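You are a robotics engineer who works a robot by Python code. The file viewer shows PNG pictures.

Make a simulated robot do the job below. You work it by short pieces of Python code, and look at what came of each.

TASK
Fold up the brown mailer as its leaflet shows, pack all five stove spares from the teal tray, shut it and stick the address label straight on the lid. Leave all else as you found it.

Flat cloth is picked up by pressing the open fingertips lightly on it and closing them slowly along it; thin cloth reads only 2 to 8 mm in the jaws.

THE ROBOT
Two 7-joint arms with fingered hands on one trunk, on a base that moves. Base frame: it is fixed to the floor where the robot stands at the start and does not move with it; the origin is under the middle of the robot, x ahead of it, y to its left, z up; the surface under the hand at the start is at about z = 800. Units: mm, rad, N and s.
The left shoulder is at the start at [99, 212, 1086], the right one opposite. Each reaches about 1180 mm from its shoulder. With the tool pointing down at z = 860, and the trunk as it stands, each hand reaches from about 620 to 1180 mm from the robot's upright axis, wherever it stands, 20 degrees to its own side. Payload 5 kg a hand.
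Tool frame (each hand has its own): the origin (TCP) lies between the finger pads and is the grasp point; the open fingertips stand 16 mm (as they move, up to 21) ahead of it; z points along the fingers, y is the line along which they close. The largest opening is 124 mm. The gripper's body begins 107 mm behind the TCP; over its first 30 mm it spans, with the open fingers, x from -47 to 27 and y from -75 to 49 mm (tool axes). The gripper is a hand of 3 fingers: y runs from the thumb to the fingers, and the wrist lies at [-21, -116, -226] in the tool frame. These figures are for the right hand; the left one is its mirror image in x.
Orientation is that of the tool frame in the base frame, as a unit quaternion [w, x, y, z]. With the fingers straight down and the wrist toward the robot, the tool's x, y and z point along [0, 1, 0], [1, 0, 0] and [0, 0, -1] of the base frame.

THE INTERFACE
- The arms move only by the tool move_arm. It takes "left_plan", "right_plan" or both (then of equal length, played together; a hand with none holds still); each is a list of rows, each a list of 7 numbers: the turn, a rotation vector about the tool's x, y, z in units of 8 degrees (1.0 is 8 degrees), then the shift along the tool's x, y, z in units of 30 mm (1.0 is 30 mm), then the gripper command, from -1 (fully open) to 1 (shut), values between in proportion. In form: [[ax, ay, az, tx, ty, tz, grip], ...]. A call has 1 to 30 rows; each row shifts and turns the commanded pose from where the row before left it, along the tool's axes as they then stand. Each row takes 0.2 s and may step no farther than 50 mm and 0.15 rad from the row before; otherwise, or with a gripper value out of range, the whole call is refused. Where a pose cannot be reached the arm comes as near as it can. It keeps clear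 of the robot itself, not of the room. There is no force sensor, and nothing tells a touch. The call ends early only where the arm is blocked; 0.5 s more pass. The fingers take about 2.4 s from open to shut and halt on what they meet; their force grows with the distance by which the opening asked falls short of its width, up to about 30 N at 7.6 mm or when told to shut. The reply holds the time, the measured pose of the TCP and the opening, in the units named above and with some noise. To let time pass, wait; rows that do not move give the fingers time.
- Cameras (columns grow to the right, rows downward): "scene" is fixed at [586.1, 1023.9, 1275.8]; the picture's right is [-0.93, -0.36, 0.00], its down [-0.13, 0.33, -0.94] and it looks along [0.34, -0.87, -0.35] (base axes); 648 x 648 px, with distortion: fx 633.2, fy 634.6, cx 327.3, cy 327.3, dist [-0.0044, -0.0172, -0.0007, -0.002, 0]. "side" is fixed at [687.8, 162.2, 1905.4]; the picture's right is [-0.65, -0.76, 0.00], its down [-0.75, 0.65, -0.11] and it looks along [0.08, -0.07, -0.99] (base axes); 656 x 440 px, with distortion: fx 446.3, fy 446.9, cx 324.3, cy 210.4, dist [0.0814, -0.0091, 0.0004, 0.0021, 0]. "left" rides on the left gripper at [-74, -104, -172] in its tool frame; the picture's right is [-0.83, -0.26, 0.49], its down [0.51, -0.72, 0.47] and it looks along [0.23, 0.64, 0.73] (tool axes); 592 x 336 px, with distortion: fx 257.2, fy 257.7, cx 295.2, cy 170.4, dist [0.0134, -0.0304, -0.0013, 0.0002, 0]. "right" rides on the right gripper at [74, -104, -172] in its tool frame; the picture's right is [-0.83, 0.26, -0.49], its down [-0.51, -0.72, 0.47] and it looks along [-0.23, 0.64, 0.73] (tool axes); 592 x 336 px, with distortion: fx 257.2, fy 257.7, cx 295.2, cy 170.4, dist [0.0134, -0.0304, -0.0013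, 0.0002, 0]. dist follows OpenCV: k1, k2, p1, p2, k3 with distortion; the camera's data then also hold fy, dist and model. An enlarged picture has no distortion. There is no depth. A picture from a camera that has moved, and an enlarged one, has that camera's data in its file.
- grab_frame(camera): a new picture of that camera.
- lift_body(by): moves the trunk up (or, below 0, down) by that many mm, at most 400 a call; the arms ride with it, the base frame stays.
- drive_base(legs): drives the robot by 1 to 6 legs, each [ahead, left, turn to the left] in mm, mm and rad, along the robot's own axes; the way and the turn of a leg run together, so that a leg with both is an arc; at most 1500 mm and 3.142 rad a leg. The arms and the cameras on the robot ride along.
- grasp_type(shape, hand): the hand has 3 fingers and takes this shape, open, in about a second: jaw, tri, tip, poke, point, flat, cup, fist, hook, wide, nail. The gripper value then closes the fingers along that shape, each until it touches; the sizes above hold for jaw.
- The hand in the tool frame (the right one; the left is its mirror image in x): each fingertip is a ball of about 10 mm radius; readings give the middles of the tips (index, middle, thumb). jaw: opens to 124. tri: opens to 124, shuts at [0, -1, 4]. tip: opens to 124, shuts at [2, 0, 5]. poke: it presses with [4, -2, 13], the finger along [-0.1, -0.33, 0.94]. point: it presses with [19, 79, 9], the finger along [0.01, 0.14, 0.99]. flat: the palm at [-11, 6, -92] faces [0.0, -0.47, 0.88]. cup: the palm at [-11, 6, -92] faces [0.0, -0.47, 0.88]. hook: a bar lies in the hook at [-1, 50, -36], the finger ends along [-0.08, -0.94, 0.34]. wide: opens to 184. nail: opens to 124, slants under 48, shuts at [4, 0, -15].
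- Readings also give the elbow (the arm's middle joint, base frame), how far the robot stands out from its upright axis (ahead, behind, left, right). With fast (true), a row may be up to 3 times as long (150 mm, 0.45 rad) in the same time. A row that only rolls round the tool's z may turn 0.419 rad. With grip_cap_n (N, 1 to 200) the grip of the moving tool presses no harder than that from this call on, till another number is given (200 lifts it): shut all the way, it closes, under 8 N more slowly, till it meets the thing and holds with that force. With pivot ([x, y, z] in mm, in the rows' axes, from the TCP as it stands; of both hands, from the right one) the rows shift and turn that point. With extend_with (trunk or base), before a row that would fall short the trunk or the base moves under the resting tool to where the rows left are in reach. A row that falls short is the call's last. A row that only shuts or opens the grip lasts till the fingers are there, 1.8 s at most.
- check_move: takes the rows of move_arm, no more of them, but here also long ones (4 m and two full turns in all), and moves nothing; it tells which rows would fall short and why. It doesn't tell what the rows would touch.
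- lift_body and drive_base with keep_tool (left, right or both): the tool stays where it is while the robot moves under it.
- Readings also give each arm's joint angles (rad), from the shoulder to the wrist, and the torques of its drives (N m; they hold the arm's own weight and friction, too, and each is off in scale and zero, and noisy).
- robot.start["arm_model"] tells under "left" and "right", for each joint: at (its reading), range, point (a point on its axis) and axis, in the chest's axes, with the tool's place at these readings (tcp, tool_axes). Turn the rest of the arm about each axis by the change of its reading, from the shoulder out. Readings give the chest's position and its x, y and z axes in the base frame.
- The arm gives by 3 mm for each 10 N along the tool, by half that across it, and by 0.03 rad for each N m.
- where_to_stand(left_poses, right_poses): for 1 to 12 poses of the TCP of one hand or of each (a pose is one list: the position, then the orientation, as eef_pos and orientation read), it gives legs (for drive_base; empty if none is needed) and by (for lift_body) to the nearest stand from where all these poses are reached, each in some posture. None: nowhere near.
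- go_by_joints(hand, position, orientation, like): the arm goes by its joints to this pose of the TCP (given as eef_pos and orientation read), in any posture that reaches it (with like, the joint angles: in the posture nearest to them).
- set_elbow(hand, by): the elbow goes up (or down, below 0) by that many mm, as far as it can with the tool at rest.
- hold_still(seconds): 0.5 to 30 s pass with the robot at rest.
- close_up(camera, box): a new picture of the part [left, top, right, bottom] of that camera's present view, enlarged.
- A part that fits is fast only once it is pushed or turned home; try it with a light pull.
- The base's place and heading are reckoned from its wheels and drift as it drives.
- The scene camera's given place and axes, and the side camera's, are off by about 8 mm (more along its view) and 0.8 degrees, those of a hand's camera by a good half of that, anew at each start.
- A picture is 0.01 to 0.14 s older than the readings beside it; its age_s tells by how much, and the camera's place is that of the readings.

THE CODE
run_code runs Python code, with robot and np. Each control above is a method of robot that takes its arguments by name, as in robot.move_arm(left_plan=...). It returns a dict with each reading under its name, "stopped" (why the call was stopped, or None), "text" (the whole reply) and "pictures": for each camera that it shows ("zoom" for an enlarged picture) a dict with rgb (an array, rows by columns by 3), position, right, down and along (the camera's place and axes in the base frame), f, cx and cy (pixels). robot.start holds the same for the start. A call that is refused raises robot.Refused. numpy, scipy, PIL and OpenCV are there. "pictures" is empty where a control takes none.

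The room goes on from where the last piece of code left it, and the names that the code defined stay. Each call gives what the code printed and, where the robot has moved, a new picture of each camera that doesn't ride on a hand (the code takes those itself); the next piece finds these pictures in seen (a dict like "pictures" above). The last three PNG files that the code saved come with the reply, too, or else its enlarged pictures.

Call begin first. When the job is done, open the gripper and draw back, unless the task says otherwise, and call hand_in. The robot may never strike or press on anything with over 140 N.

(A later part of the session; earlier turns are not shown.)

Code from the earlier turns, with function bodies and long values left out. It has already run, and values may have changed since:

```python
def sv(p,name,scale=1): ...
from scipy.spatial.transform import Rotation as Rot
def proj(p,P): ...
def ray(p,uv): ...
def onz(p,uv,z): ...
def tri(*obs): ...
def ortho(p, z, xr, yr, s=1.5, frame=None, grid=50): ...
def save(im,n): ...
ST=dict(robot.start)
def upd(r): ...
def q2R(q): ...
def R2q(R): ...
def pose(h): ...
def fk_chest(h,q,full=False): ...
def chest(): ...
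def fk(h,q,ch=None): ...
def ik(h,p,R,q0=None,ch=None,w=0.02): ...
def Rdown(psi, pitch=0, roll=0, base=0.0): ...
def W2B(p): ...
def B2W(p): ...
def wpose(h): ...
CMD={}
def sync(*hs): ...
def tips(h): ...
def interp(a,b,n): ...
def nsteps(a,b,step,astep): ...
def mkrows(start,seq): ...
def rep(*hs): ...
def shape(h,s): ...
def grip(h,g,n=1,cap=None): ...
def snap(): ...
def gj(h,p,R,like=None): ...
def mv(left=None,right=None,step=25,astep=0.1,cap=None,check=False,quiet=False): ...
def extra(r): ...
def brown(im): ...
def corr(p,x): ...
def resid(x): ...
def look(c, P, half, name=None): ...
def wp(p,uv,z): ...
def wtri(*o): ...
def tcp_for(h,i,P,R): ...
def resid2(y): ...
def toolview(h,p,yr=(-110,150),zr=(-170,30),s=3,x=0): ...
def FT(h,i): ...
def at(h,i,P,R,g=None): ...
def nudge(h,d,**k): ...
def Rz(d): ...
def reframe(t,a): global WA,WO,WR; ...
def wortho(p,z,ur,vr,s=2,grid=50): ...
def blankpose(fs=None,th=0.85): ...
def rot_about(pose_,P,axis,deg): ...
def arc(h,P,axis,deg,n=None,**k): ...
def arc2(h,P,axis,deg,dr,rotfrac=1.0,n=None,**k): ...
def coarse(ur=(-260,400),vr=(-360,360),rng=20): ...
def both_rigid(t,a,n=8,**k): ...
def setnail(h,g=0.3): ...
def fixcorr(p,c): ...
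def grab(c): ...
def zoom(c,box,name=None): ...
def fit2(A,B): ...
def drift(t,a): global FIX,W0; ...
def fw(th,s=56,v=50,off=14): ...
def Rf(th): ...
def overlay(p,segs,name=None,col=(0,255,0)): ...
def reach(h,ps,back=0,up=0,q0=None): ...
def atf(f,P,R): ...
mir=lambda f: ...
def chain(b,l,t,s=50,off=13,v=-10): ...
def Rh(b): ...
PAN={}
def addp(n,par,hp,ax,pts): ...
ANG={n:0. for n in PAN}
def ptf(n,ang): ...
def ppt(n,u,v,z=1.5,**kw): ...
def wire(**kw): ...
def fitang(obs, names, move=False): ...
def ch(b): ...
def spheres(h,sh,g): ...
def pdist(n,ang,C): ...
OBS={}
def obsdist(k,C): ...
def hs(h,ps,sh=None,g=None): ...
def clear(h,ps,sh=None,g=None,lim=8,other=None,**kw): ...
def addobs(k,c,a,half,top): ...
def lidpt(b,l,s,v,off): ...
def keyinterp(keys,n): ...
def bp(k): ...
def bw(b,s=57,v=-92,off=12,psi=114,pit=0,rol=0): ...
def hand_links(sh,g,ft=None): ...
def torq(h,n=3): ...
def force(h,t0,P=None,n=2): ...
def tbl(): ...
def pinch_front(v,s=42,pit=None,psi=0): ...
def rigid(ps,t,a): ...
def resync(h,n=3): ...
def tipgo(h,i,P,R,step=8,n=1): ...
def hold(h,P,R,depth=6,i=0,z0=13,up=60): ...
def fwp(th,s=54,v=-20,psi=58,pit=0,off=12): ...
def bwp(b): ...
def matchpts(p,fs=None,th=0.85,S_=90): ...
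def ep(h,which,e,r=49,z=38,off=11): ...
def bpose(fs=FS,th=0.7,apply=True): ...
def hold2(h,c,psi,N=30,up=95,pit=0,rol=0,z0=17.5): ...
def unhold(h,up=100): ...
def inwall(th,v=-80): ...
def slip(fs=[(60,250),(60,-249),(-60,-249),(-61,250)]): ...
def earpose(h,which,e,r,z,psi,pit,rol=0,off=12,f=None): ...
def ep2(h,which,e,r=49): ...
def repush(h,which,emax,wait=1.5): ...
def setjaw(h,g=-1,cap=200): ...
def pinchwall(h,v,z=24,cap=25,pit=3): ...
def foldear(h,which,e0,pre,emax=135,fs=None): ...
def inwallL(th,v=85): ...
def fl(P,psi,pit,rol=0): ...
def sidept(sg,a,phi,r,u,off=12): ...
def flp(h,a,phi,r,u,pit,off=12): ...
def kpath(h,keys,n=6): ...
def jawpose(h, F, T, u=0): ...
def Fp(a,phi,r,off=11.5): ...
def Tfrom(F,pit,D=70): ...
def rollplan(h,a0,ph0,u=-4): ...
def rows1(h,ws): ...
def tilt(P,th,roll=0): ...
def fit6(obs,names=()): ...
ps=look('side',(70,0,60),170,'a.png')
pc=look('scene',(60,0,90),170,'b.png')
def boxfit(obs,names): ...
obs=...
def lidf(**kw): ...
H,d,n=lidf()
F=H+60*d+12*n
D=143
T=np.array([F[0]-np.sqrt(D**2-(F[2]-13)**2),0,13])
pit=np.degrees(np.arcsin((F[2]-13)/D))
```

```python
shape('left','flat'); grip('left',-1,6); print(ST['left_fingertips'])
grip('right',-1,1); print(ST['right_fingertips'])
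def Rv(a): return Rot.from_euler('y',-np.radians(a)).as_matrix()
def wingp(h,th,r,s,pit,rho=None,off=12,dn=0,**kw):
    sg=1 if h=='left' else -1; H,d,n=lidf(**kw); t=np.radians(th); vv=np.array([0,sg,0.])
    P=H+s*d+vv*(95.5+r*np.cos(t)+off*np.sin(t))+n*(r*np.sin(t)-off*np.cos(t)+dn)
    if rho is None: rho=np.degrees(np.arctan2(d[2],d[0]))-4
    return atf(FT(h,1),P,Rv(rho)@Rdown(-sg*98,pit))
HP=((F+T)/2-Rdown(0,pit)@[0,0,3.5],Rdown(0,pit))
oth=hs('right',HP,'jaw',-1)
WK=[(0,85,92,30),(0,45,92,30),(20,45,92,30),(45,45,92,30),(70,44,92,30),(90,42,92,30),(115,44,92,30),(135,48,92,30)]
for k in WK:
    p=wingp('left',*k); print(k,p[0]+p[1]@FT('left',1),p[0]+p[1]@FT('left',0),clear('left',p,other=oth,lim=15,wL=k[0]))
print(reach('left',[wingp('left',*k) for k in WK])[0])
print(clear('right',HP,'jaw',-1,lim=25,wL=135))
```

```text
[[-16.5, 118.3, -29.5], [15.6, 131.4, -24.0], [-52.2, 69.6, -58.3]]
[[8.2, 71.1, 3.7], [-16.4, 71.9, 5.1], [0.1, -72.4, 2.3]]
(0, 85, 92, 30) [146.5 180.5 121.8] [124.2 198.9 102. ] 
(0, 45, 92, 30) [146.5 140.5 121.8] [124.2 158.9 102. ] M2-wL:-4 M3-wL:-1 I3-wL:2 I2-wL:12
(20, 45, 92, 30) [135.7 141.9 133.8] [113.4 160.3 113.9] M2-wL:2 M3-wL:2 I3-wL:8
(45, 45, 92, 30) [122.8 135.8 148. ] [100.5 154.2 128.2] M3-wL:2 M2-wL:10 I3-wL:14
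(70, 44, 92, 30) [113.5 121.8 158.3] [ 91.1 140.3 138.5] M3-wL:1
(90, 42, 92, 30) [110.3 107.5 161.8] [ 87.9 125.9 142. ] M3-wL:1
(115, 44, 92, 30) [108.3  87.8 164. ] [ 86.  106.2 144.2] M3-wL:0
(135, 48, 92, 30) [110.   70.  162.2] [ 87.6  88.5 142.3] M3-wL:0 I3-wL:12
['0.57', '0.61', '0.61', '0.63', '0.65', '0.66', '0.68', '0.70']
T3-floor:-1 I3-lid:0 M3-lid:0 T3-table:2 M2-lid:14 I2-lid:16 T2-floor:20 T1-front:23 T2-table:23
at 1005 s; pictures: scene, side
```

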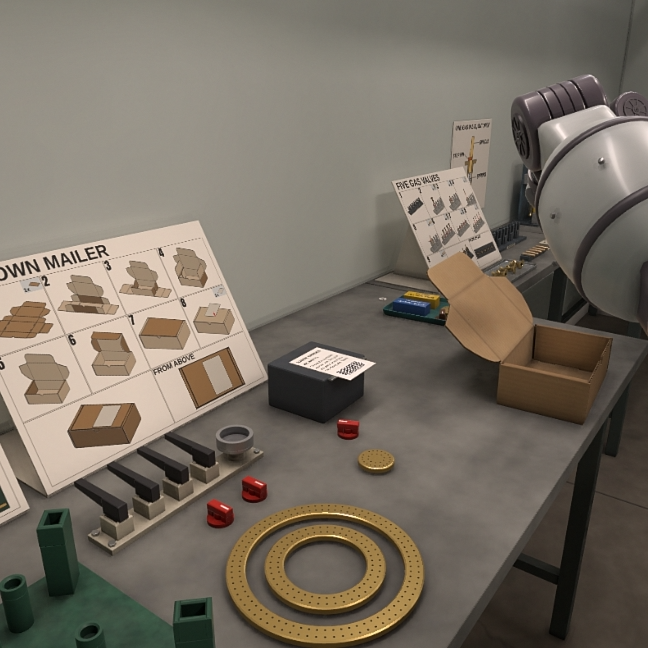

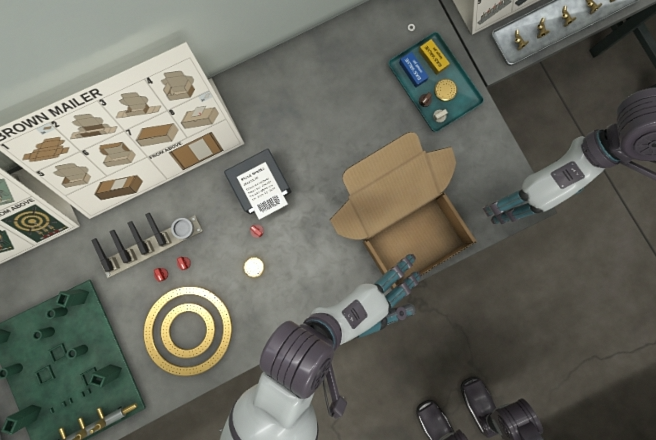

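```python
def wingp(h,th,r,s,pit,rho=None,off=12,dn=0,**kw):
    sg=1 if h=='left' else -1; H,d,n=lidf(**kw); t=np.radians(th); vv=np.array([0,sg,0.])
    P=H+s*d+vv*(95.5+r*np.cos(t)+off*np.sin(t))+n*(r*np.sin(t)-off*np.cos(t)+dn)
    if rho is None: rho=np.degrees(np.arctan2(d[2],d[0]))-6
    return atf(FT(h,1),P,Rv(rho)@Rdown(-sg*84,pit))
def holdpose(v=0,s=58,gap=4):
    H,d,n=lidf(); F=H+s*d+(12+gap)*n+[0,v,0]; D=143
    T=np.array([F[0]-np.sqrt(D**2-(F[2]-13)**2),v,13]); R=Rdown(0,np.degrees(np.arcsin((F[2]-13)/D))); return ((F+T)/2-R@[0,0,3.5],R)
def lidhold(h,v=0,N=22,s=58):
    P=holdpose(v,s)
    mv(**{h:(P[0]+[-25,0,110],P[1])},quiet=True); mv(**{h:(P[0]+[-6,0,12],P[1])},step=15,quiet=True); resync(h,2); t0=torq(h,2); dz=-2
    for i in range(5):
        mv(**{h:(P[0]+[0,0,dz],P[1])},step=4,quiet=True); Fz=force(h,t0,tips(h)[2]); print(dz,Fz,tips(h).round(1).tolist())
        if Fz[2]>N-3 or dz<-15: break
        dz-=min(5,(N-Fz[2])/2.2)
    return t0
mv(left=[((0,330,210),Rdown(-84,15))])
P=holdpose(0)
mv(right=[((-10,-100,200),Rdown(45,25)),(P[0]+[-25,0,110],P[1])])
t0R=lidhold('right',0)
pc=look('scene',(60,0,90),170); overlay(pc,wire(),'b.png')
ps=look('side',(70,0,60),170); overlay(ps,wire(),'a.png')
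```

```text
left tcp [  0.6 331.4 209.3] err [ 0.6  1.4 -0.7] aerr [-0.1  0.1 -0.2] w 119.0 tips [[-4.9, 223.7, 268.6], [28.4, 213.0, 266.6], [-45.9, 274.4, 283.8]]
right tcp [ 26.2   1.  179.7] err [-1.2  1.   1. ] aerr [ 0.4 -0.2  0.3] w 116.2 tips [[76.0, 9.2, 230.5], [77.8, -15.4, 230.0], [-20.2, 1.2, 124.0]]
-2 [-3.5 -0.3  8. ] [[101.1, 8.7, 120.4], [102.6, -15.9, 120.1], [2.5, -0.2, 15.9]]
-7 [-5.7 -1.4 10.6] [[102.3, 7.4, 115.3], [103.7, -17.2, 115.0], [10.7, 1.6, 16.2]]
-12 [-4.5  0.3 14.5] [[100.9, 8.2, 113.0], [102.5, -16.4, 112.7], [11.3, 1.4, 16.4]]
-15.406937671567727 [-6.3 -0.9 19.8] [[98.9, 8.7, 111.4], [100.5, -15.9, 111.1], [9.4, 0.8, 15.0]]
at 1021 s; pictures: scene, side, b.png, a.png
```

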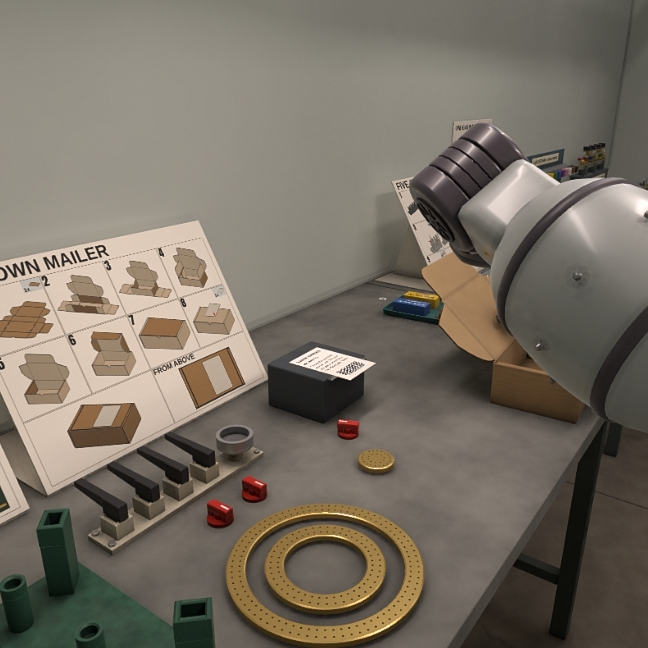

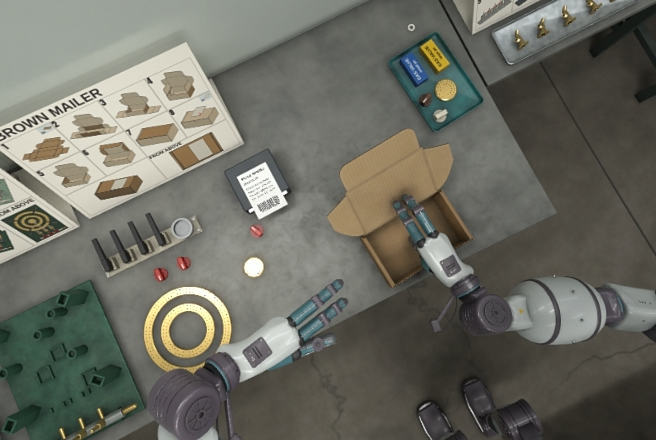

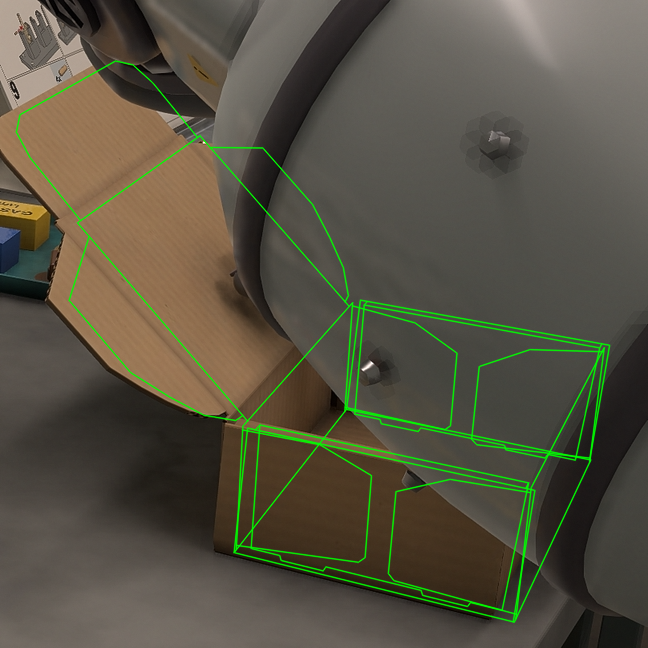

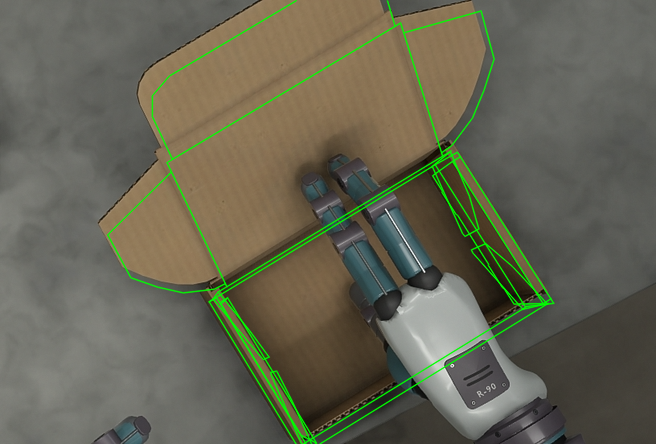

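```python
ps=look('side',(70,0,60),170,'a.png')
pc=look('scene',(60,0,90),170,'b.png')
```

```text
at 1023 s; pictures: a.png, b.png
```

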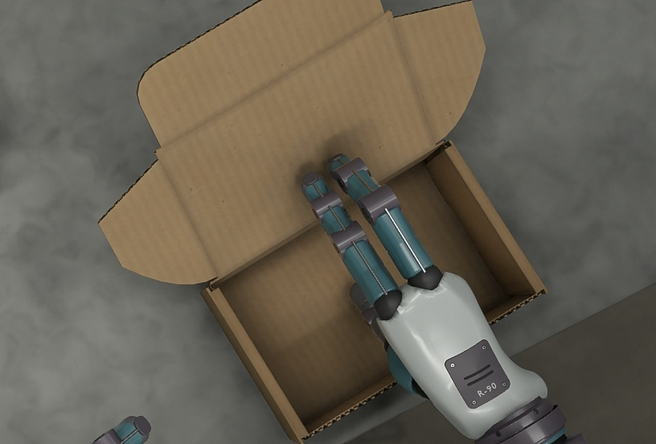

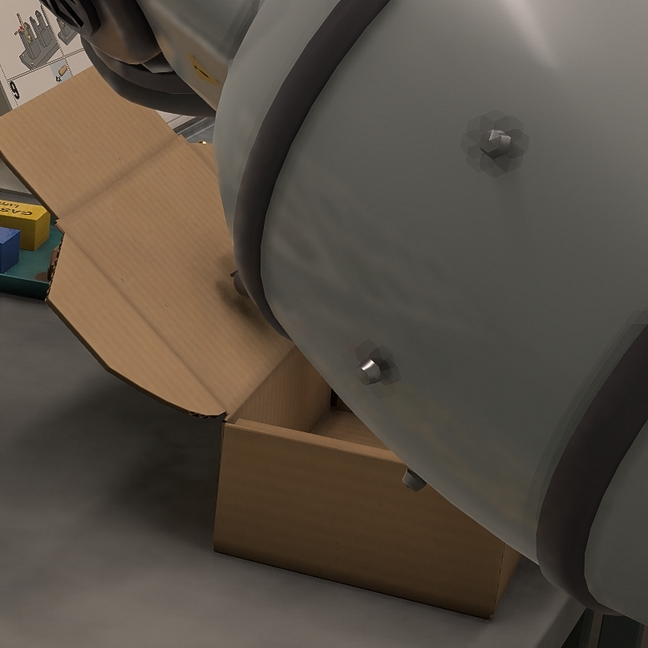

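```python
obs=[(ps,(546,292),'sR',-67,-176),(ps,(450,141),'sR',67,-176),(ps,(201,293),'sL',67,176),(ps,(156,151),'lid',264,96.5),(ps,(388,11),'lid',264,-96.5),(ps,(98,223),'wL',236,157),(ps,(122,268),'wL',191,157),(ps,(486,48),'wR',191,-157),
(pc,(214,551),'sL',67,108),(pc,(490,617),'sL',-67,108),(pc,(224,424),'sL',67,176),(pc,(47,299),'wL',236,157)]
boxfit(obs,['lid'])
H,d,n=lidf(); print([( (t-H)@d,(t-H)@n) for t in tips('right')[:2]], tips('right'), ST['right_fingertips'])
def turn(h,c,axis,deg):
    Q=Rot.from_rotvec(np.radians(deg)*np.array(axis,float)).as_matrix(); p,R=CMD[h]; return (np.array(c)+Q@(p-c),Q@R)
```

```text
{'lid': np.float64(-45.4)} [9.8 2.2 0.1] res 6.1
[(np.float64(42.30772343965888), np.float64(19.20342627678141)), (np.float64(43.24305218201298), np.float64(17.91704921528111))] [[ 89.1   6.4 111.4]
 [ 90.7 -18.2 111.1]
 [ -0.4  -1.4  15. ]] [[8.2, 71.1, 3.7], [-16.4, 71.9, 5.1], [0.4, -60.5, 3.6]]
at 1023 s; pictures: none, as the robot has not moved
```

```python
mv(right=[turn('right',tips('right')[2],(0,1,0),3.5)],step=3,astep=0.02)
print(force('right',t0R,tips('right')[2]),[( (t-H)@d,(t-H)@n) for t in tips('right')[:2]])
oth=hs('right',wpose('right'),'jaw',-1)
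WK=[(0,90,80,30,None,20),(0,47,80,30,None,18),(15,46,80,30),(45,45,80,30),(70,44,80,30),(90,43,80,30),(115,45,80,30),(135,48,80,30)]
for k in WK:
    p=wingp('left',*k); print(k,p[0]+p[1]@FT('left',1),clear('left',p,other=oth,lim=15,wL=k[0]))
print(reach('left',[wingp('left',*k) for k in WK])[0])
p0=wingp('left',*WK[0])
mv(left=[(p0[0]+[0,40,60],p0[1]),p0]); resync('left',2)
mv(left=[wingp('left',*WK[1])],step=10)
ps=look('side',(70,60,60),170); overlay(ps,wire(),'a.png')
pl=grab('left'); overlay(pl,wire(),'b.png')
```

```text
right tcp [42.3 -3.  59.7] err [-2.5 -0.8  9.1] aerr [-0.3  0.6 -0.1] w 107.5 tips [[95.9, 5.2, 106.6], [97.3, -19.4, 106.2], [1.0, -1.0, 16.1]]
[-6.4 -1.5 17.2] [(np.float64(44.121118913426336), np.float64(11.09092327903895)), (np.float64(45.00431405146543), np.float64(9.872157381379893))]
(0, 90, 80, 30, None, 20) [143.4 185.5 107.2] 
(0, 47, 80, 30, None, 18) [142.  142.5 108.7] M2-wL:2 M3-wL:5 I3-wL:7 I2-wL:12
(15, 46, 80, 30) [129.8 143.  122.4] M2-wL:1 M3-wL:2 I3-wL:3 I2-wL:12
(45, 45, 80, 30) [114.5 135.8 139.6] M3-wL:2 I3-wL:7 M2-wL:9
(70, 44, 80, 30) [105.2 121.8 150. ] M3-wL:1 I3-wL:10
(90, 43, 80, 30) [101.4 107.5 154.3] M3-wL:1 I3-wL:10
(115, 45, 80, 30) [ 99.5  87.4 156.4] M3-wL:0 I3-wL:9
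(135, 48, 80, 30) [101.8  70.  153.8] M3-wL:0 I3-wL:8
['0.70', '0.73', '0.73', '0.75', '0.77', '0.79', '0.81', '0.83']
left tcp [172.8 286.4  22. ] err [0.1 1.3 0.2] aerr [ 0.3 -0.1 -0.1] w 119.0 tips [[117.2, 197.3, 86.0], [143.2, 186.5, 107.0], [83.4, 249.9, 62.5]]
left tcp [172.3 242.2  22.4] err [ 1.   0.1 -0.9] aerr [-0.3  0.  -0.1] w 119.0 tips [[116.9, 153.6, 87.3], [142.9, 143.0, 108.3], [82.9, 206.1, 63.4]]
at 1033 s; pictures: scene, side, a.png, b.png
```

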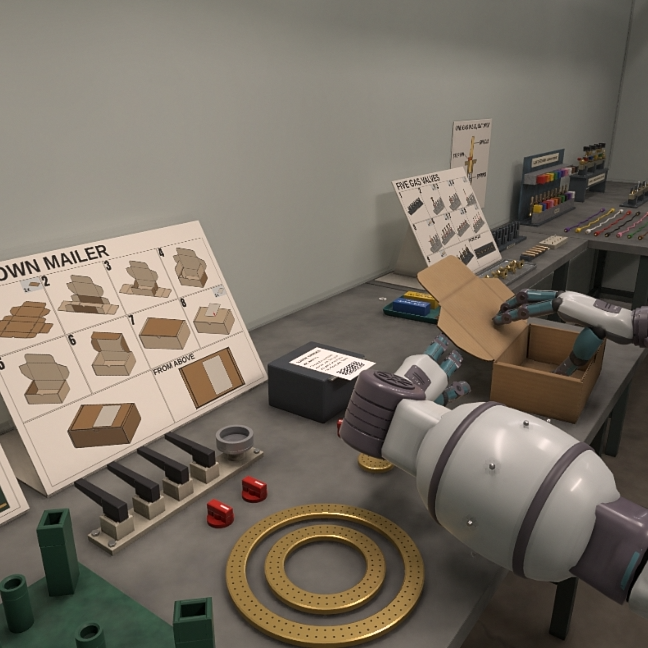

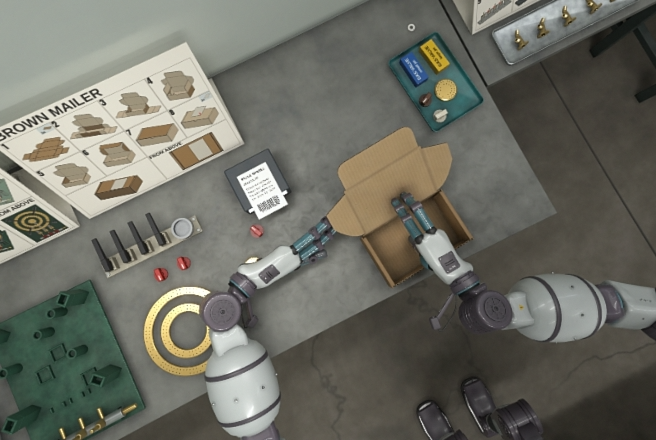

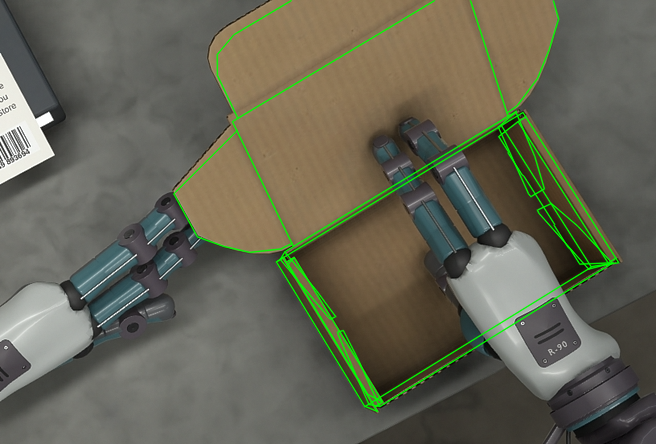

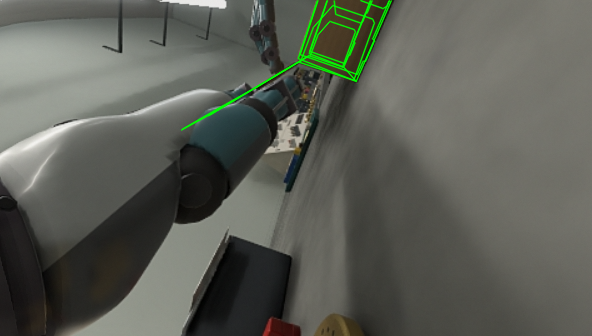

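```python
ANG['lid']-=2
def wpath(h,keys,n=6):
    K=np.array(keys,float); out=[]
    for a,b in zip(K[:-1],K[1:]):
        m=max(1,int(abs(b[0]-a[0])/n)); out+=[wingp(h,*(a+(b-a)*(i+1)/m)) for i in range(m)]
    return out
WK2=[(0,47,80,30),(15,46,80,30),(45,45,80,30),(70,44,80,30),(90,43,80,30),(115,45,80,30),(135,48,80,30)]
mv(left=wpath('left',WK2[:5]))
ps=look('side',(70,30,60),150); overlay(ps,wire(wL=90),'a.png')
pc=look('scene',(60,0,90),150); overlay(pc,wire(wL=90),'b.png')
rep('right')
```

```text
left tcp [130.5 207.8  66.3] err [-0.2  0.7 -0.4] aerr [-0.4 -0.1 -0.1] w 119.0 tips [[77.2, 119.4, 133.2], [102.2, 109.0, 154.1], [42.5, 171.8, 110.3]]
right tcp [42.6 -3.1 59.9] err [-2.2 -0.8  9.3] aerr [-0.2  0.4  0. ] w 107.6 tips [[96.0, 5.2, 106.9], [97.8, -18.3, 106.6], [1.4, -1.0, 16.2]]
at 1039 s; pictures: scene, side, a.png, b.png
```

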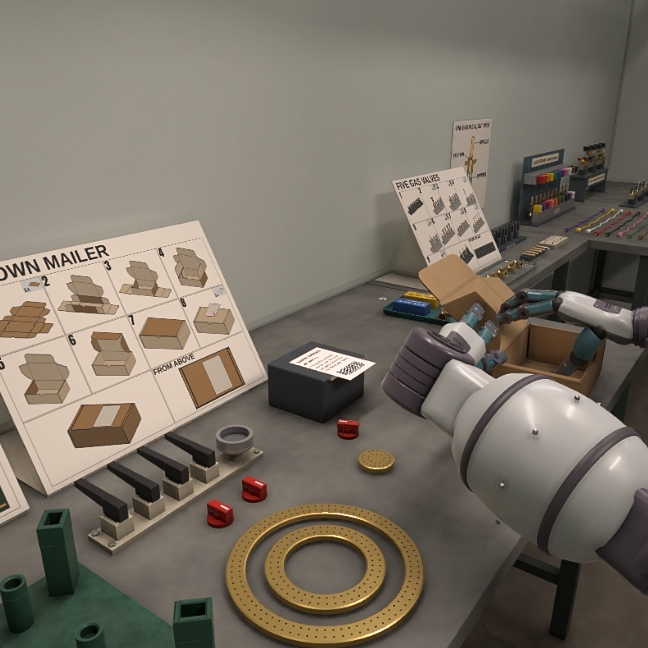

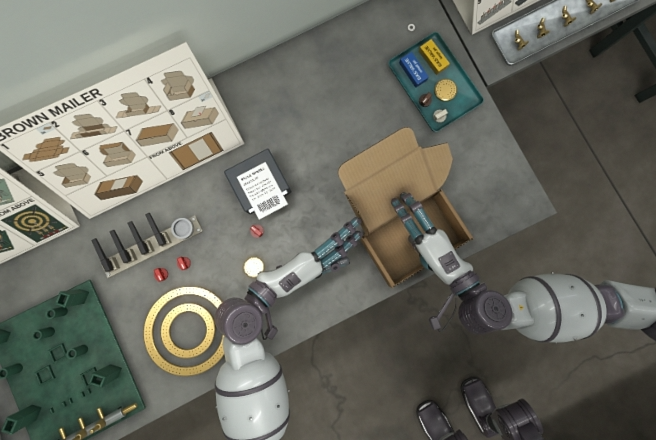

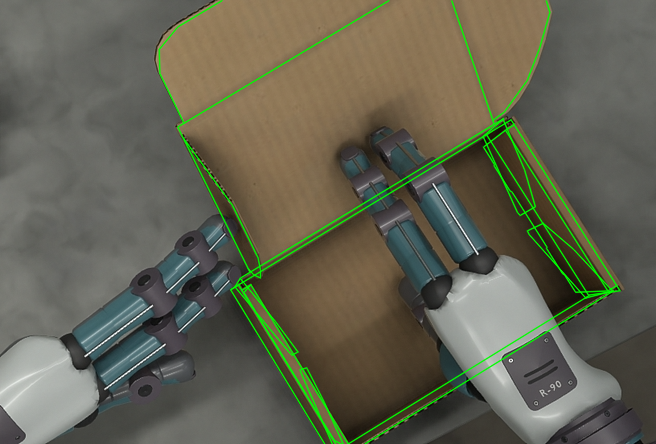

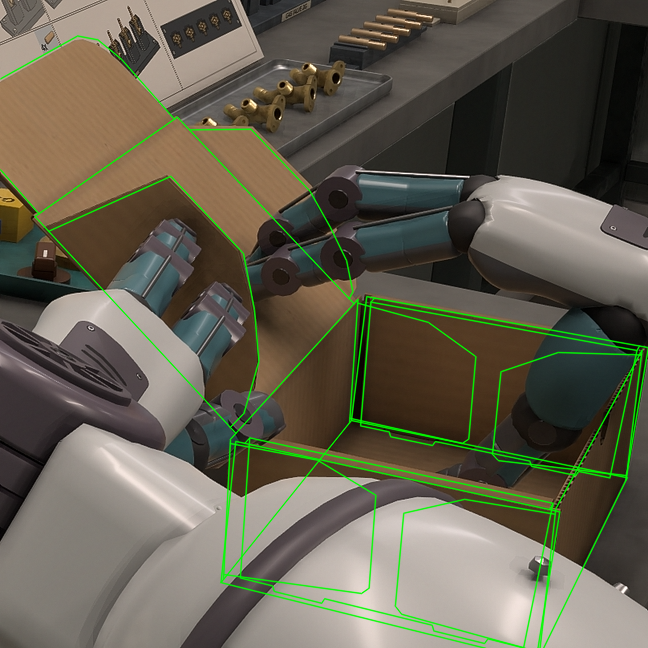

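```python
mv(left=wpath('left',WK2[4:]))
ps=look('side',(70,30,60),150); overlay(ps,wire(wL=135),'a.png')
mv(left=wpath('left',WK2[:2:-1]+[(60,44,80,30)],10))
nudge('left',(0,30,0))
ps=look('side',(70,30,60),150,'b.png')
pr=look('right',(110,80,130),90,'c.png')
```

```text
left tcp [133.9 171.6  66. ] err [1.2 2.2 0.5] aerr [-0.7 -0.2 -0.2] w 119.0 tips [[80.4, 83.7, 133.4], [107.9, 74.3, 151.2], [45.8, 136.0, 110.1]]
left tcp [137.6 226.6  59.6] err [ 0.7  0.3 -1.1] aerr [-0.2 -0.3 -0.2] w 119.0 tips [[83.9, 138.1, 126.1], [110.5, 128.2, 145.7], [49.4, 190.7, 103.2]]
left tcp [137.1 256.6  60. ] err [ 0.2  0.2 -0.7] aerr [-0.2 -0.3 -0.2] w 119.0 tips [[83.4, 168.1, 126.5], [110.0, 158.1, 146.1], [48.9, 220.6, 103.6]]
at 1046 s; pictures: scene, side, a.png, b.png, c.png
```

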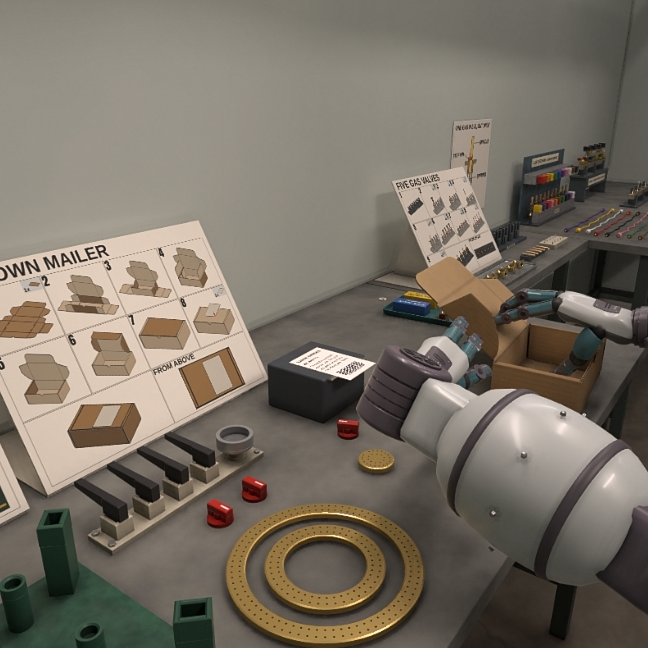

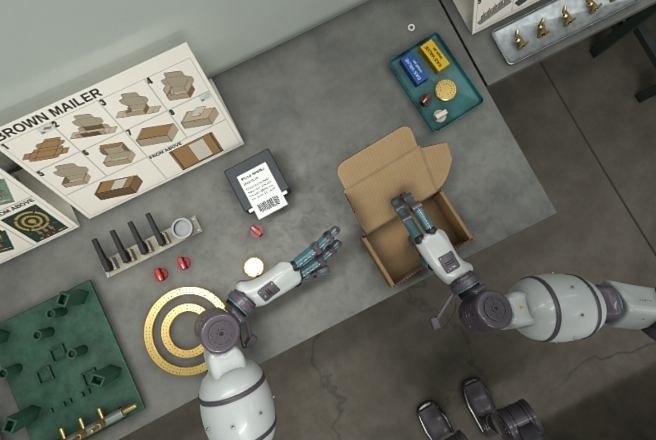

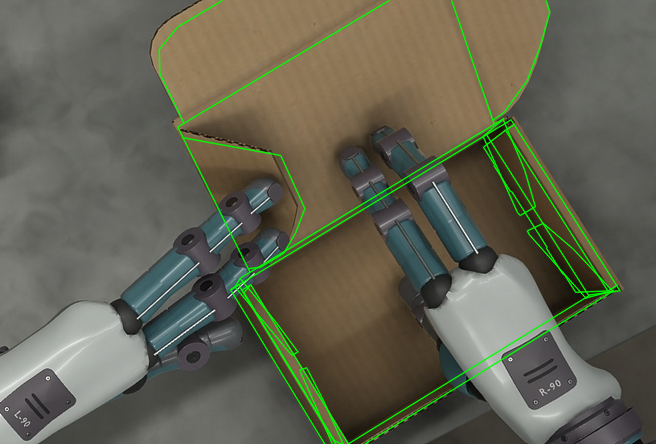

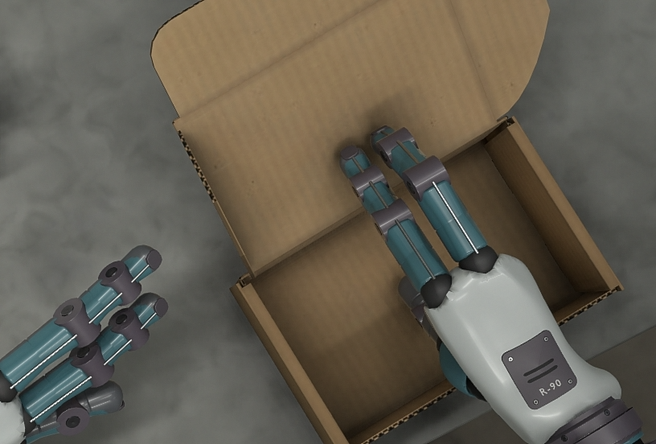

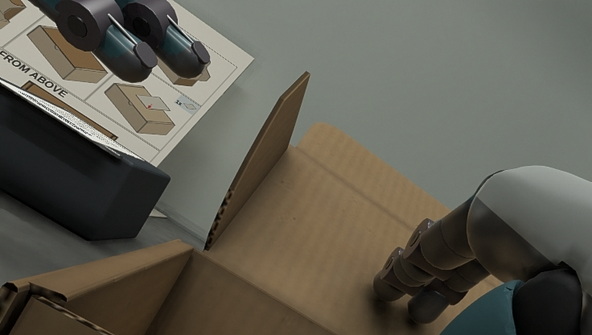

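```python
ANG['wL']=85
obs=[(ps,(213,202),'wL',236,157),(ps,(173,123),'lid',264,96.5),(pr,(308,72),'wL',236,157),(pr,(275,104),'wL',191,157)]
fitang(obs,['wL','lid'])
overlay(ps,wire(),'a.png'); overlay(pr,wire(),'b.png')
```

```text
{'wL': np.float64(82.4), 'lid': np.float64(-51.6)} [] res 6.8
at 1046 s; pictures: a.png, b.png
```

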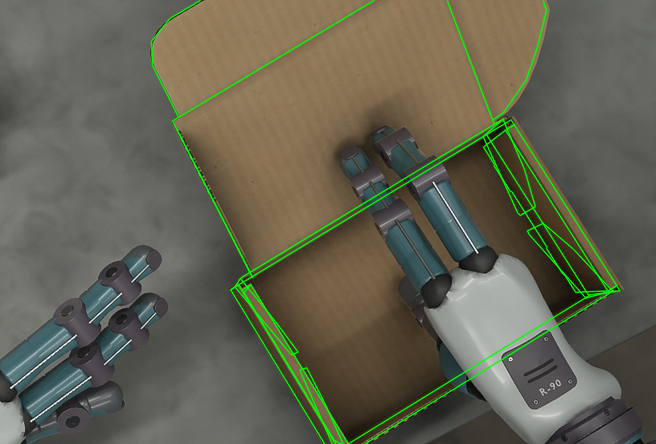

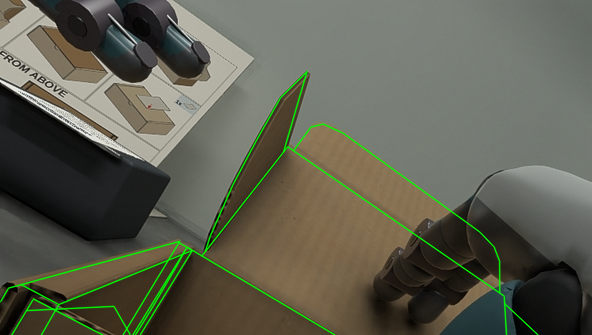

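```python
ANG['lid']=-50
WK3=[(65,44,80,30),(90,42,80,30),(115,44,80,30),(142,50,80,30)]
mv(left=[wingp('left',*WK3[0])]+wpath('left',WK3))
ps=look('side',(70,30,60),150); overlay(ps,wire(wL=142),'a.png')
pr=look('right',(110,80,130),90); overlay(pr,wire(wL=142),'b.png')
mv(left=wpath('left',WK3[::-1],10))
nudge('left',(0,30,0))
ps=look('side',(70,30,60),150)
pr=look('right',(110,80,130),90); overlay(pr,wire(wL=92),'c.png')
```

```text
left tcp [131.9 164.8  62.3] err [-0.4  2.5 -0.1] aerr [-0.4 -0.2 -0.1] w 119.0 tips [[81.5, 76.4, 131.5], [110.5, 66.3, 147.4], [47.2, 128.8, 110.1]]
left tcp [134.6 225.4  60. ] err [ 0.5  1.3 -0.6] aerr [-0.2 -0.1  0. ] w 119.0 tips [[84.4, 136.7, 128.9], [111.1, 127.1, 146.1], [50.0, 189.2, 107.7]]
left tcp [134.  255.1  59.3] err [-0.   0.9 -1.3] aerr [-0.2 -0.1  0. ] w 119.0 tips [[83.8, 166.3, 128.2], [111.1, 156.5, 146.0], [49.4, 218.8, 107.0]]
at 1055 s; pictures: scene, side, a.png, b.png, c.png
```

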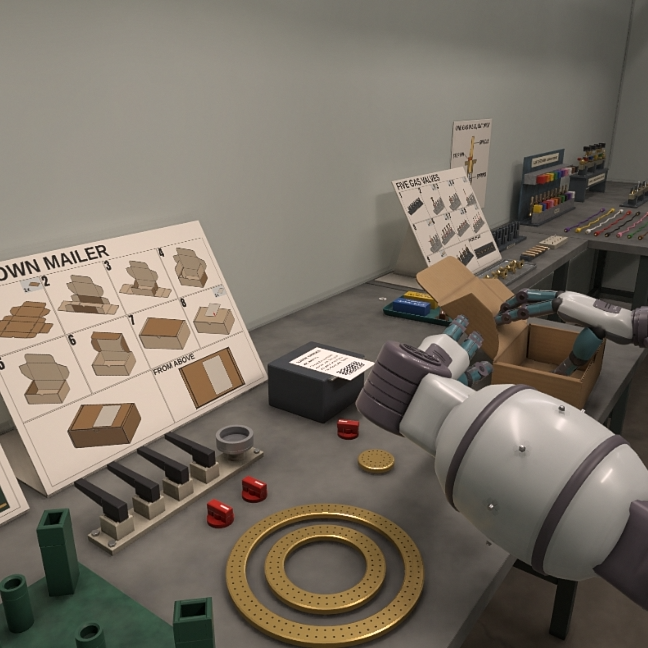

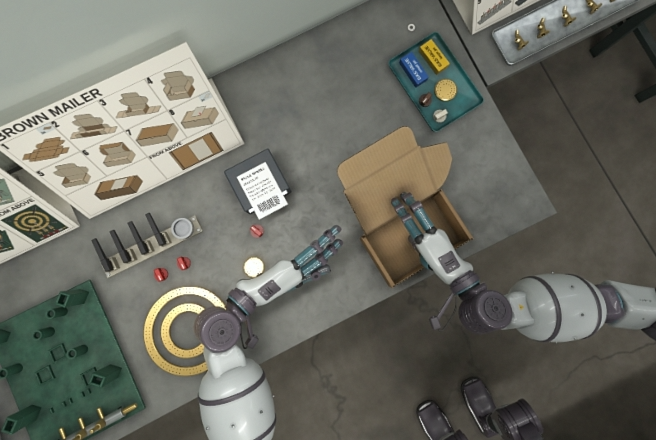

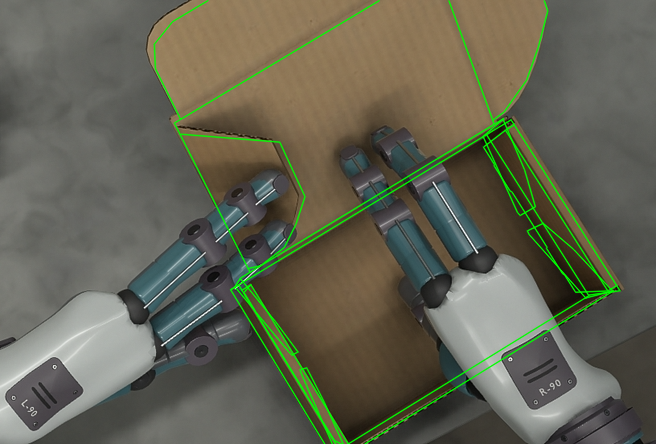

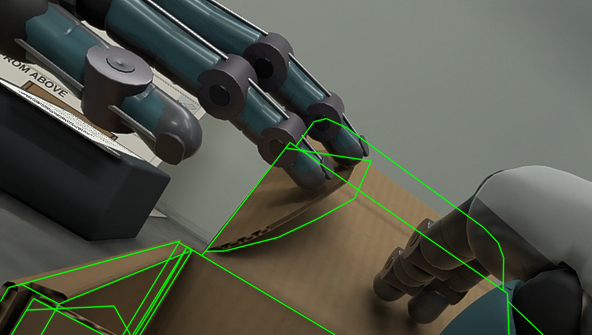

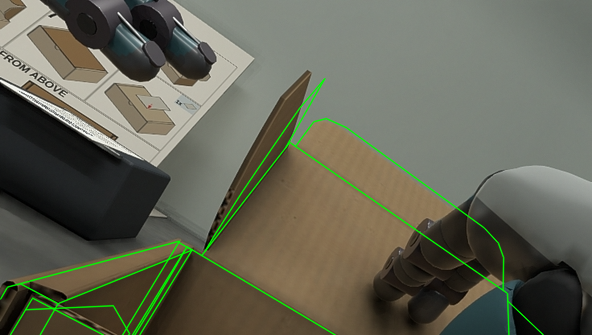

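```python
ANG['lid']=-52
WK3=[(65,46,70,30),(90,42,70,30),(115,42,70,30),(140,46,70,28),(152,52,70,26)]
oth=hs('right',wpose('right'),'jaw',-1)
for k in WK3:
    p=wingp('left',*k); print(k,p[0]+p[1]@FT('left',1),clear('left',p,other=oth,lim=15,wL=k[0]))
mv(left=[wingp('left',*WK3[0])]+wpath('left',WK3))
grip('left',-1,12)
ps1=look('side',(70,30,60),150,'a.png')
pr1=look('right',(110,80,130),90,'b.png')
mv(left=wpath('left',WK3[::-1],5))
nudge('left',(0,30,0))
ps=look('side',(70,30,60),150)
pr=look('right',(110,80,130),90); overlay(pr,wire(wL=92),'c.png')
```

```text
(65, 46, 70, 30) [106.5 125.8 139.2] M3-wL:0 I3-wL:8 M2-wL:14
(90, 42, 70, 30) [103.4 107.5 143.6] M3-wL:0 I3-wL:9
(115, 42, 70, 30) [102.7  88.6 144.5] M3-wL:0 I3-wL:9
(140, 46, 70, 28) [105.3  68.  140.9] M3-wL:0 I3-wL:7
(152, 52, 70, 26) [107.4  55.2 137.8] M3-wL:0 I3-wL:7 M2-wL:13
left tcp [122.6 161.   57.4] err [-0.4  1.2  0.7] aerr [-1.1 -0.2 -0.2] w 119.0 tips [[78.1, 67.7, 124.2], [105.0, 56.8, 144.6], [41.2, 119.9, 106.8]]
left tcp [126.  225.   52.1] err [-0.7 -0.1  0.3] aerr [-0.6  0.1 -0.2] w 119.0 tips [[78.2, 136.9, 123.5], [105.6, 126.7, 140.4], [43.2, 189.4, 103.4]]
left tcp [129.3 255.9  50.8] err [ 2.6  0.8 -1. ] aerr [-0.5 -0.  -0.1] w 119.0 tips [[81.5, 167.6, 121.9], [108.8, 157.4, 138.9], [46.4, 220.1, 101.8]]
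at 1068 s; pictures: scene, side, a.png, b.png, c.png
```

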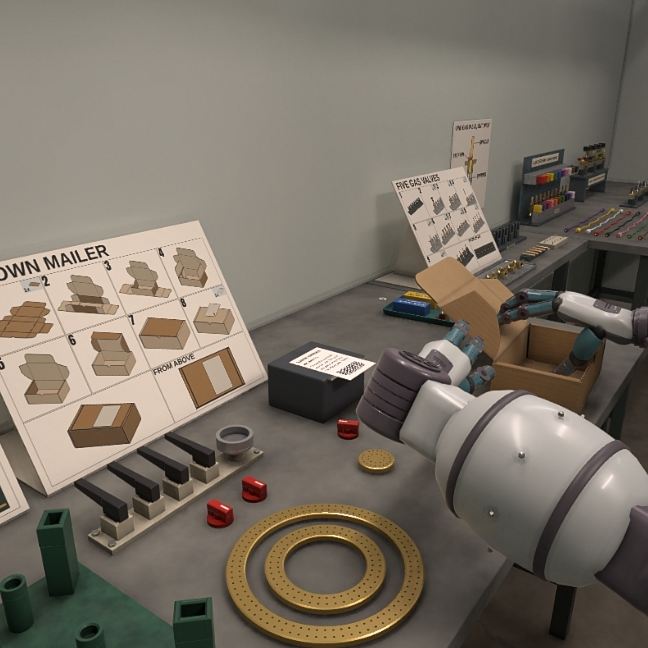

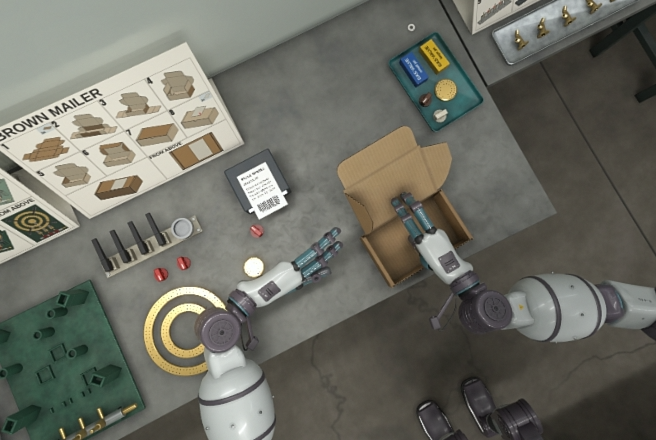

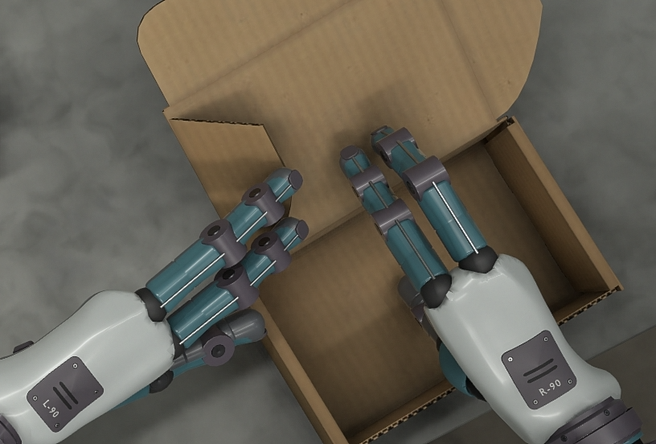

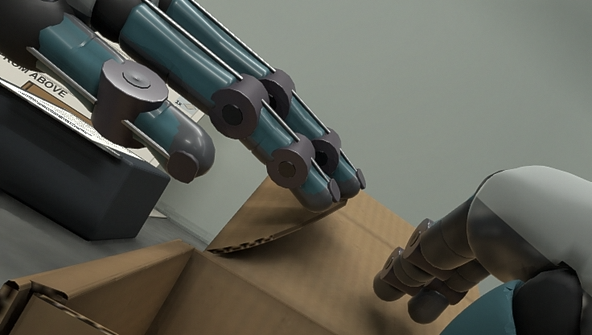

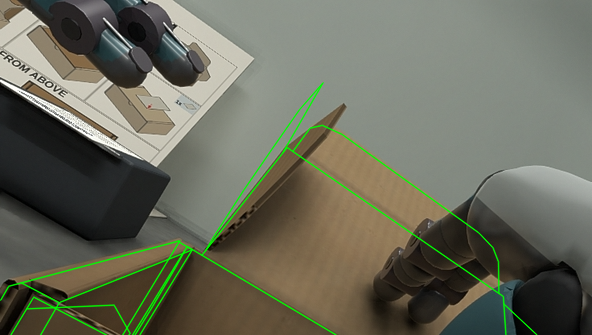

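```python
ANG['wL']=105
fitang([(pr,(345,104),'wL',236,157),(pr,(302,148),'lid',264,96.5)][:1],['wL'])
nudge('left',(-20,60,70))
setjaw('left',0.3)
def wjaw(h,v,nn=40,s=80,rho=None):
    sg=1 if h=='left' else -1; H,d,n=lidf()
    if rho is None: rho=np.degrees(np.arctan2(d[2],d[0]))-6
    return (H+s*d+nn*n+[0,sg*v,0],Rv(rho)@Rdown(-sg*90,0))
oth=hs('right',wpose('right'),'jaw',-1)
PP=[wjaw('left',95,110),wjaw('left',90,48),wjaw('left',118,48)]
for p in PP: print(p[0],clear('left',p,other=oth,lim=15))
print(reach('left',PP)[0])
```

```text
{'wL': np.float64(107.4)} [] res 0.9
left tcp [105.3 317.3 121.8] err [-1.4  2.2 -0. ] aerr [-0.3 -0.2 -0. ] w 119.0 tips [[57.3, 228.8, 192.6], [84.7, 218.6, 209.6], [22.3, 281.3, 172.5]]
left [[-7.7, 32.1, 5.2], [15.2, 31.3, 3.9], [-0.1, -32.0, 4.3]]
[ 72.4  95.  204.9] 
[108.1  90.  154.2] I3-wL:11 I2-other:12 M3-wL:12 I1-other:15
[108.1 118.  154.2] M3-wL:-10 I3-wL:-9 I2-wL:-7 M2-wL:-4
['0.73', '0.84', '0.84']
at 1079 s; pictures: scene, side
```

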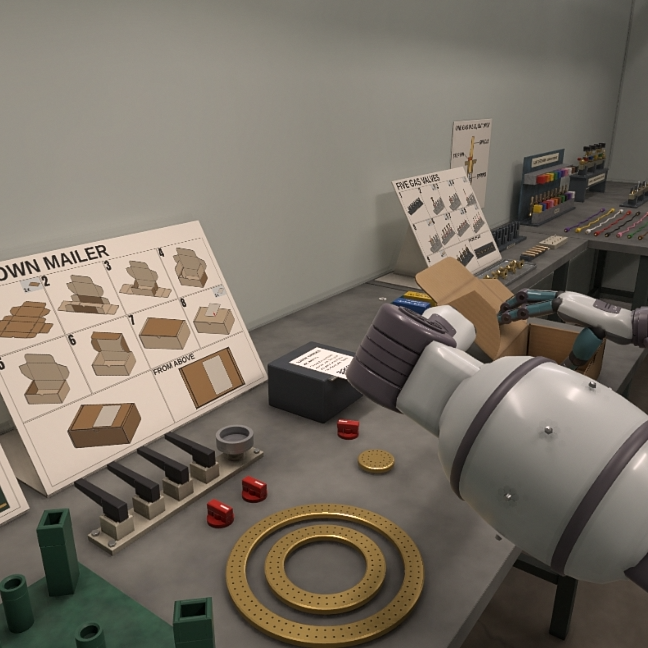

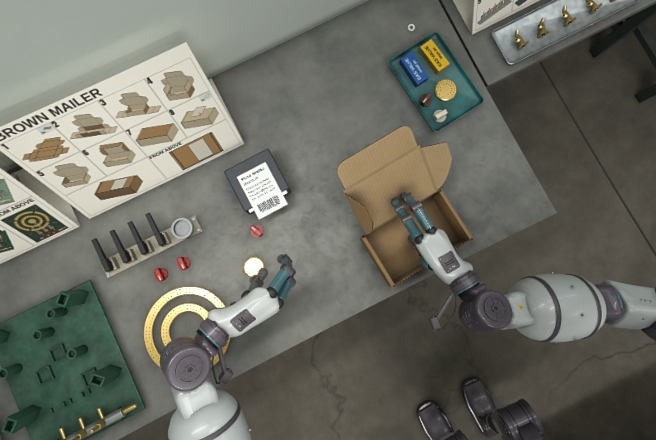

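```python
PP=[wjaw('left',95,110,86),wjaw('left',90,48,86),wjaw('left',116,48,86)]
mv(left=[(PP[0][0]+[0,80,20],PP[0][1]),PP[0]]); resync('left',2)
mv(left=[PP[1]],step=12)
mv(left=[PP[2]],step=4)
pr=look('right',(110,80,130),90); overlay(pr,wire(wL=90),'a.png')
mv(left=[wjaw('left',97,48,86)],step=2.5)
mv(left=[PP[0]],step=12)
pr=look('right',(110,80,130),90); overlay(pr,wire(wL=92),'b.png')
```

```text
left tcp [ 79.2  94.6 209.1] err [ 1.9 -0.4  0.7] aerr [ 0.1  0.1 -0. ] w 44.5 tips [[74.8, 62.8, 200.4], [94.2, 62.8, 212.2], [80.5, 127.8, 205.8]]
left tcp [111.3  90.  155.2] err [-1.7  0.  -2.5] aerr [-0.2  0.  -0.1] w 44.5 tips [[106.9, 58.2, 146.7], [126.3, 58.2, 158.5], [112.7, 123.2, 151.7]]
left tcp [112.5 115.5 157.1] err [-0.5 -0.5 -0.6] aerr [-0.2 -0.1 -0.2] w 44.5 tips [[108.0, 83.7, 148.6], [127.4, 83.7, 160.4], [114.0, 148.7, 153.6]]
left tcp [113.   97.3 157.3] err [-0.   0.3 -0.4] aerr [-0.2 -0.1 -0.1] w 44.5 tips [[108.6, 65.5, 148.8], [127.9, 65.5, 160.7], [114.4, 130.5, 153.8]]
left tcp [ 76.3  94.8 207.4] err [-1.  -0.2 -1. ] aerr [-0.1 -0.2  0. ] w 44.5 tips [[72.0, 63.0, 198.8], [91.3, 63.1, 210.7], [77.6, 128.0, 204.0]]
at 1092 s; pictures: scene, side, a.png, b.png
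```

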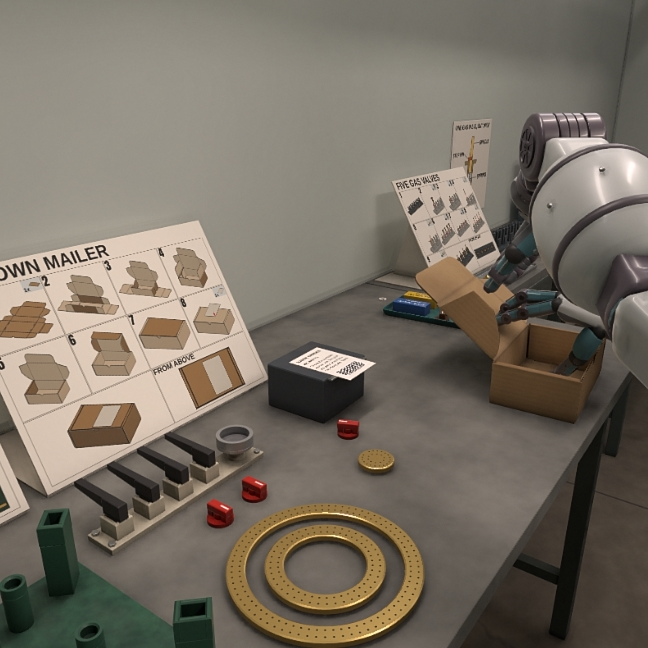

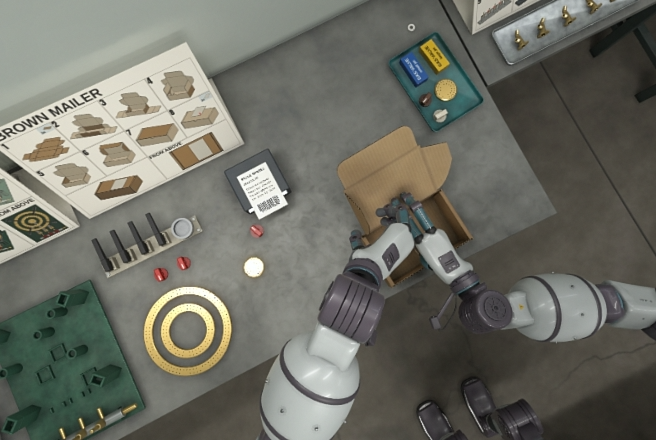

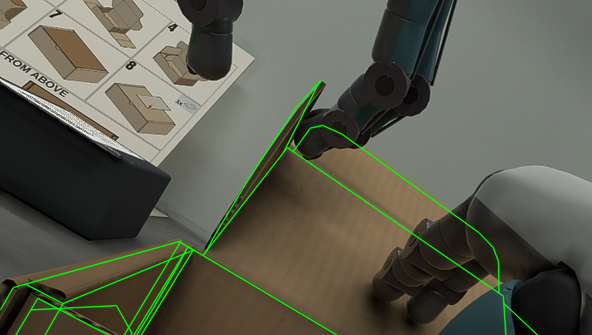

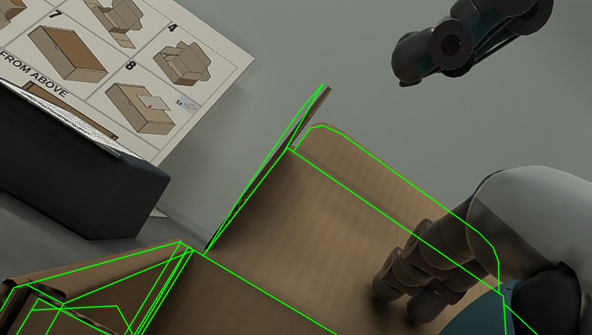

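```python
ANG['wL']=96
mv(left=[((0,260,230),Rdown(-60,15))],quiet=True)
grip('left',-1,1)
c=CMD['right']; pa=wpose('right')[0]
mv(right=[(np.r_[c[0][0]-3,c[0][1],pa[2]+2],None)],step=3)
mv(right=[(CMD['right'][0]+[-5,0,15],None)],step=6,quiet=True)
mv(right=[(CMD['right'][0]+[-25,0,100],None)],quiet=True)
mv(right=[((-10,-150,220),Rdown(45,25)),((0,-330,210),Rdown(84,15))],quiet=True)
shape('right','flat'); grip('right',-1,6); print(ST['right_fingertips'],ST['left_fingertips'])
ps=look('side',(70,0,60),170,'a.png')
pc=look('scene',(60,0,90),170,'b.png')
```

```text
right tcp [43.4 -2.9 62.3] err [ 1.6 -0.7  1.1] aerr [-0.3 -0.1 -0.1] w 107.6 tips [[96.4, 5.4, 109.8], [97.0, -18.7, 109.8], [1.1, 1.3, 15.7]]
[[15.5, 116.5, -26.0], [-15.9, 131.2, -22.6], [50.8, 69.1, -58.0]] [[-8.0, 71.2, 3.4], [16.1, 71.9, 5.1], [0.2, -72.7, 2.3]]
at 1111 s; pictures: scene, side, a.png, b.png
```

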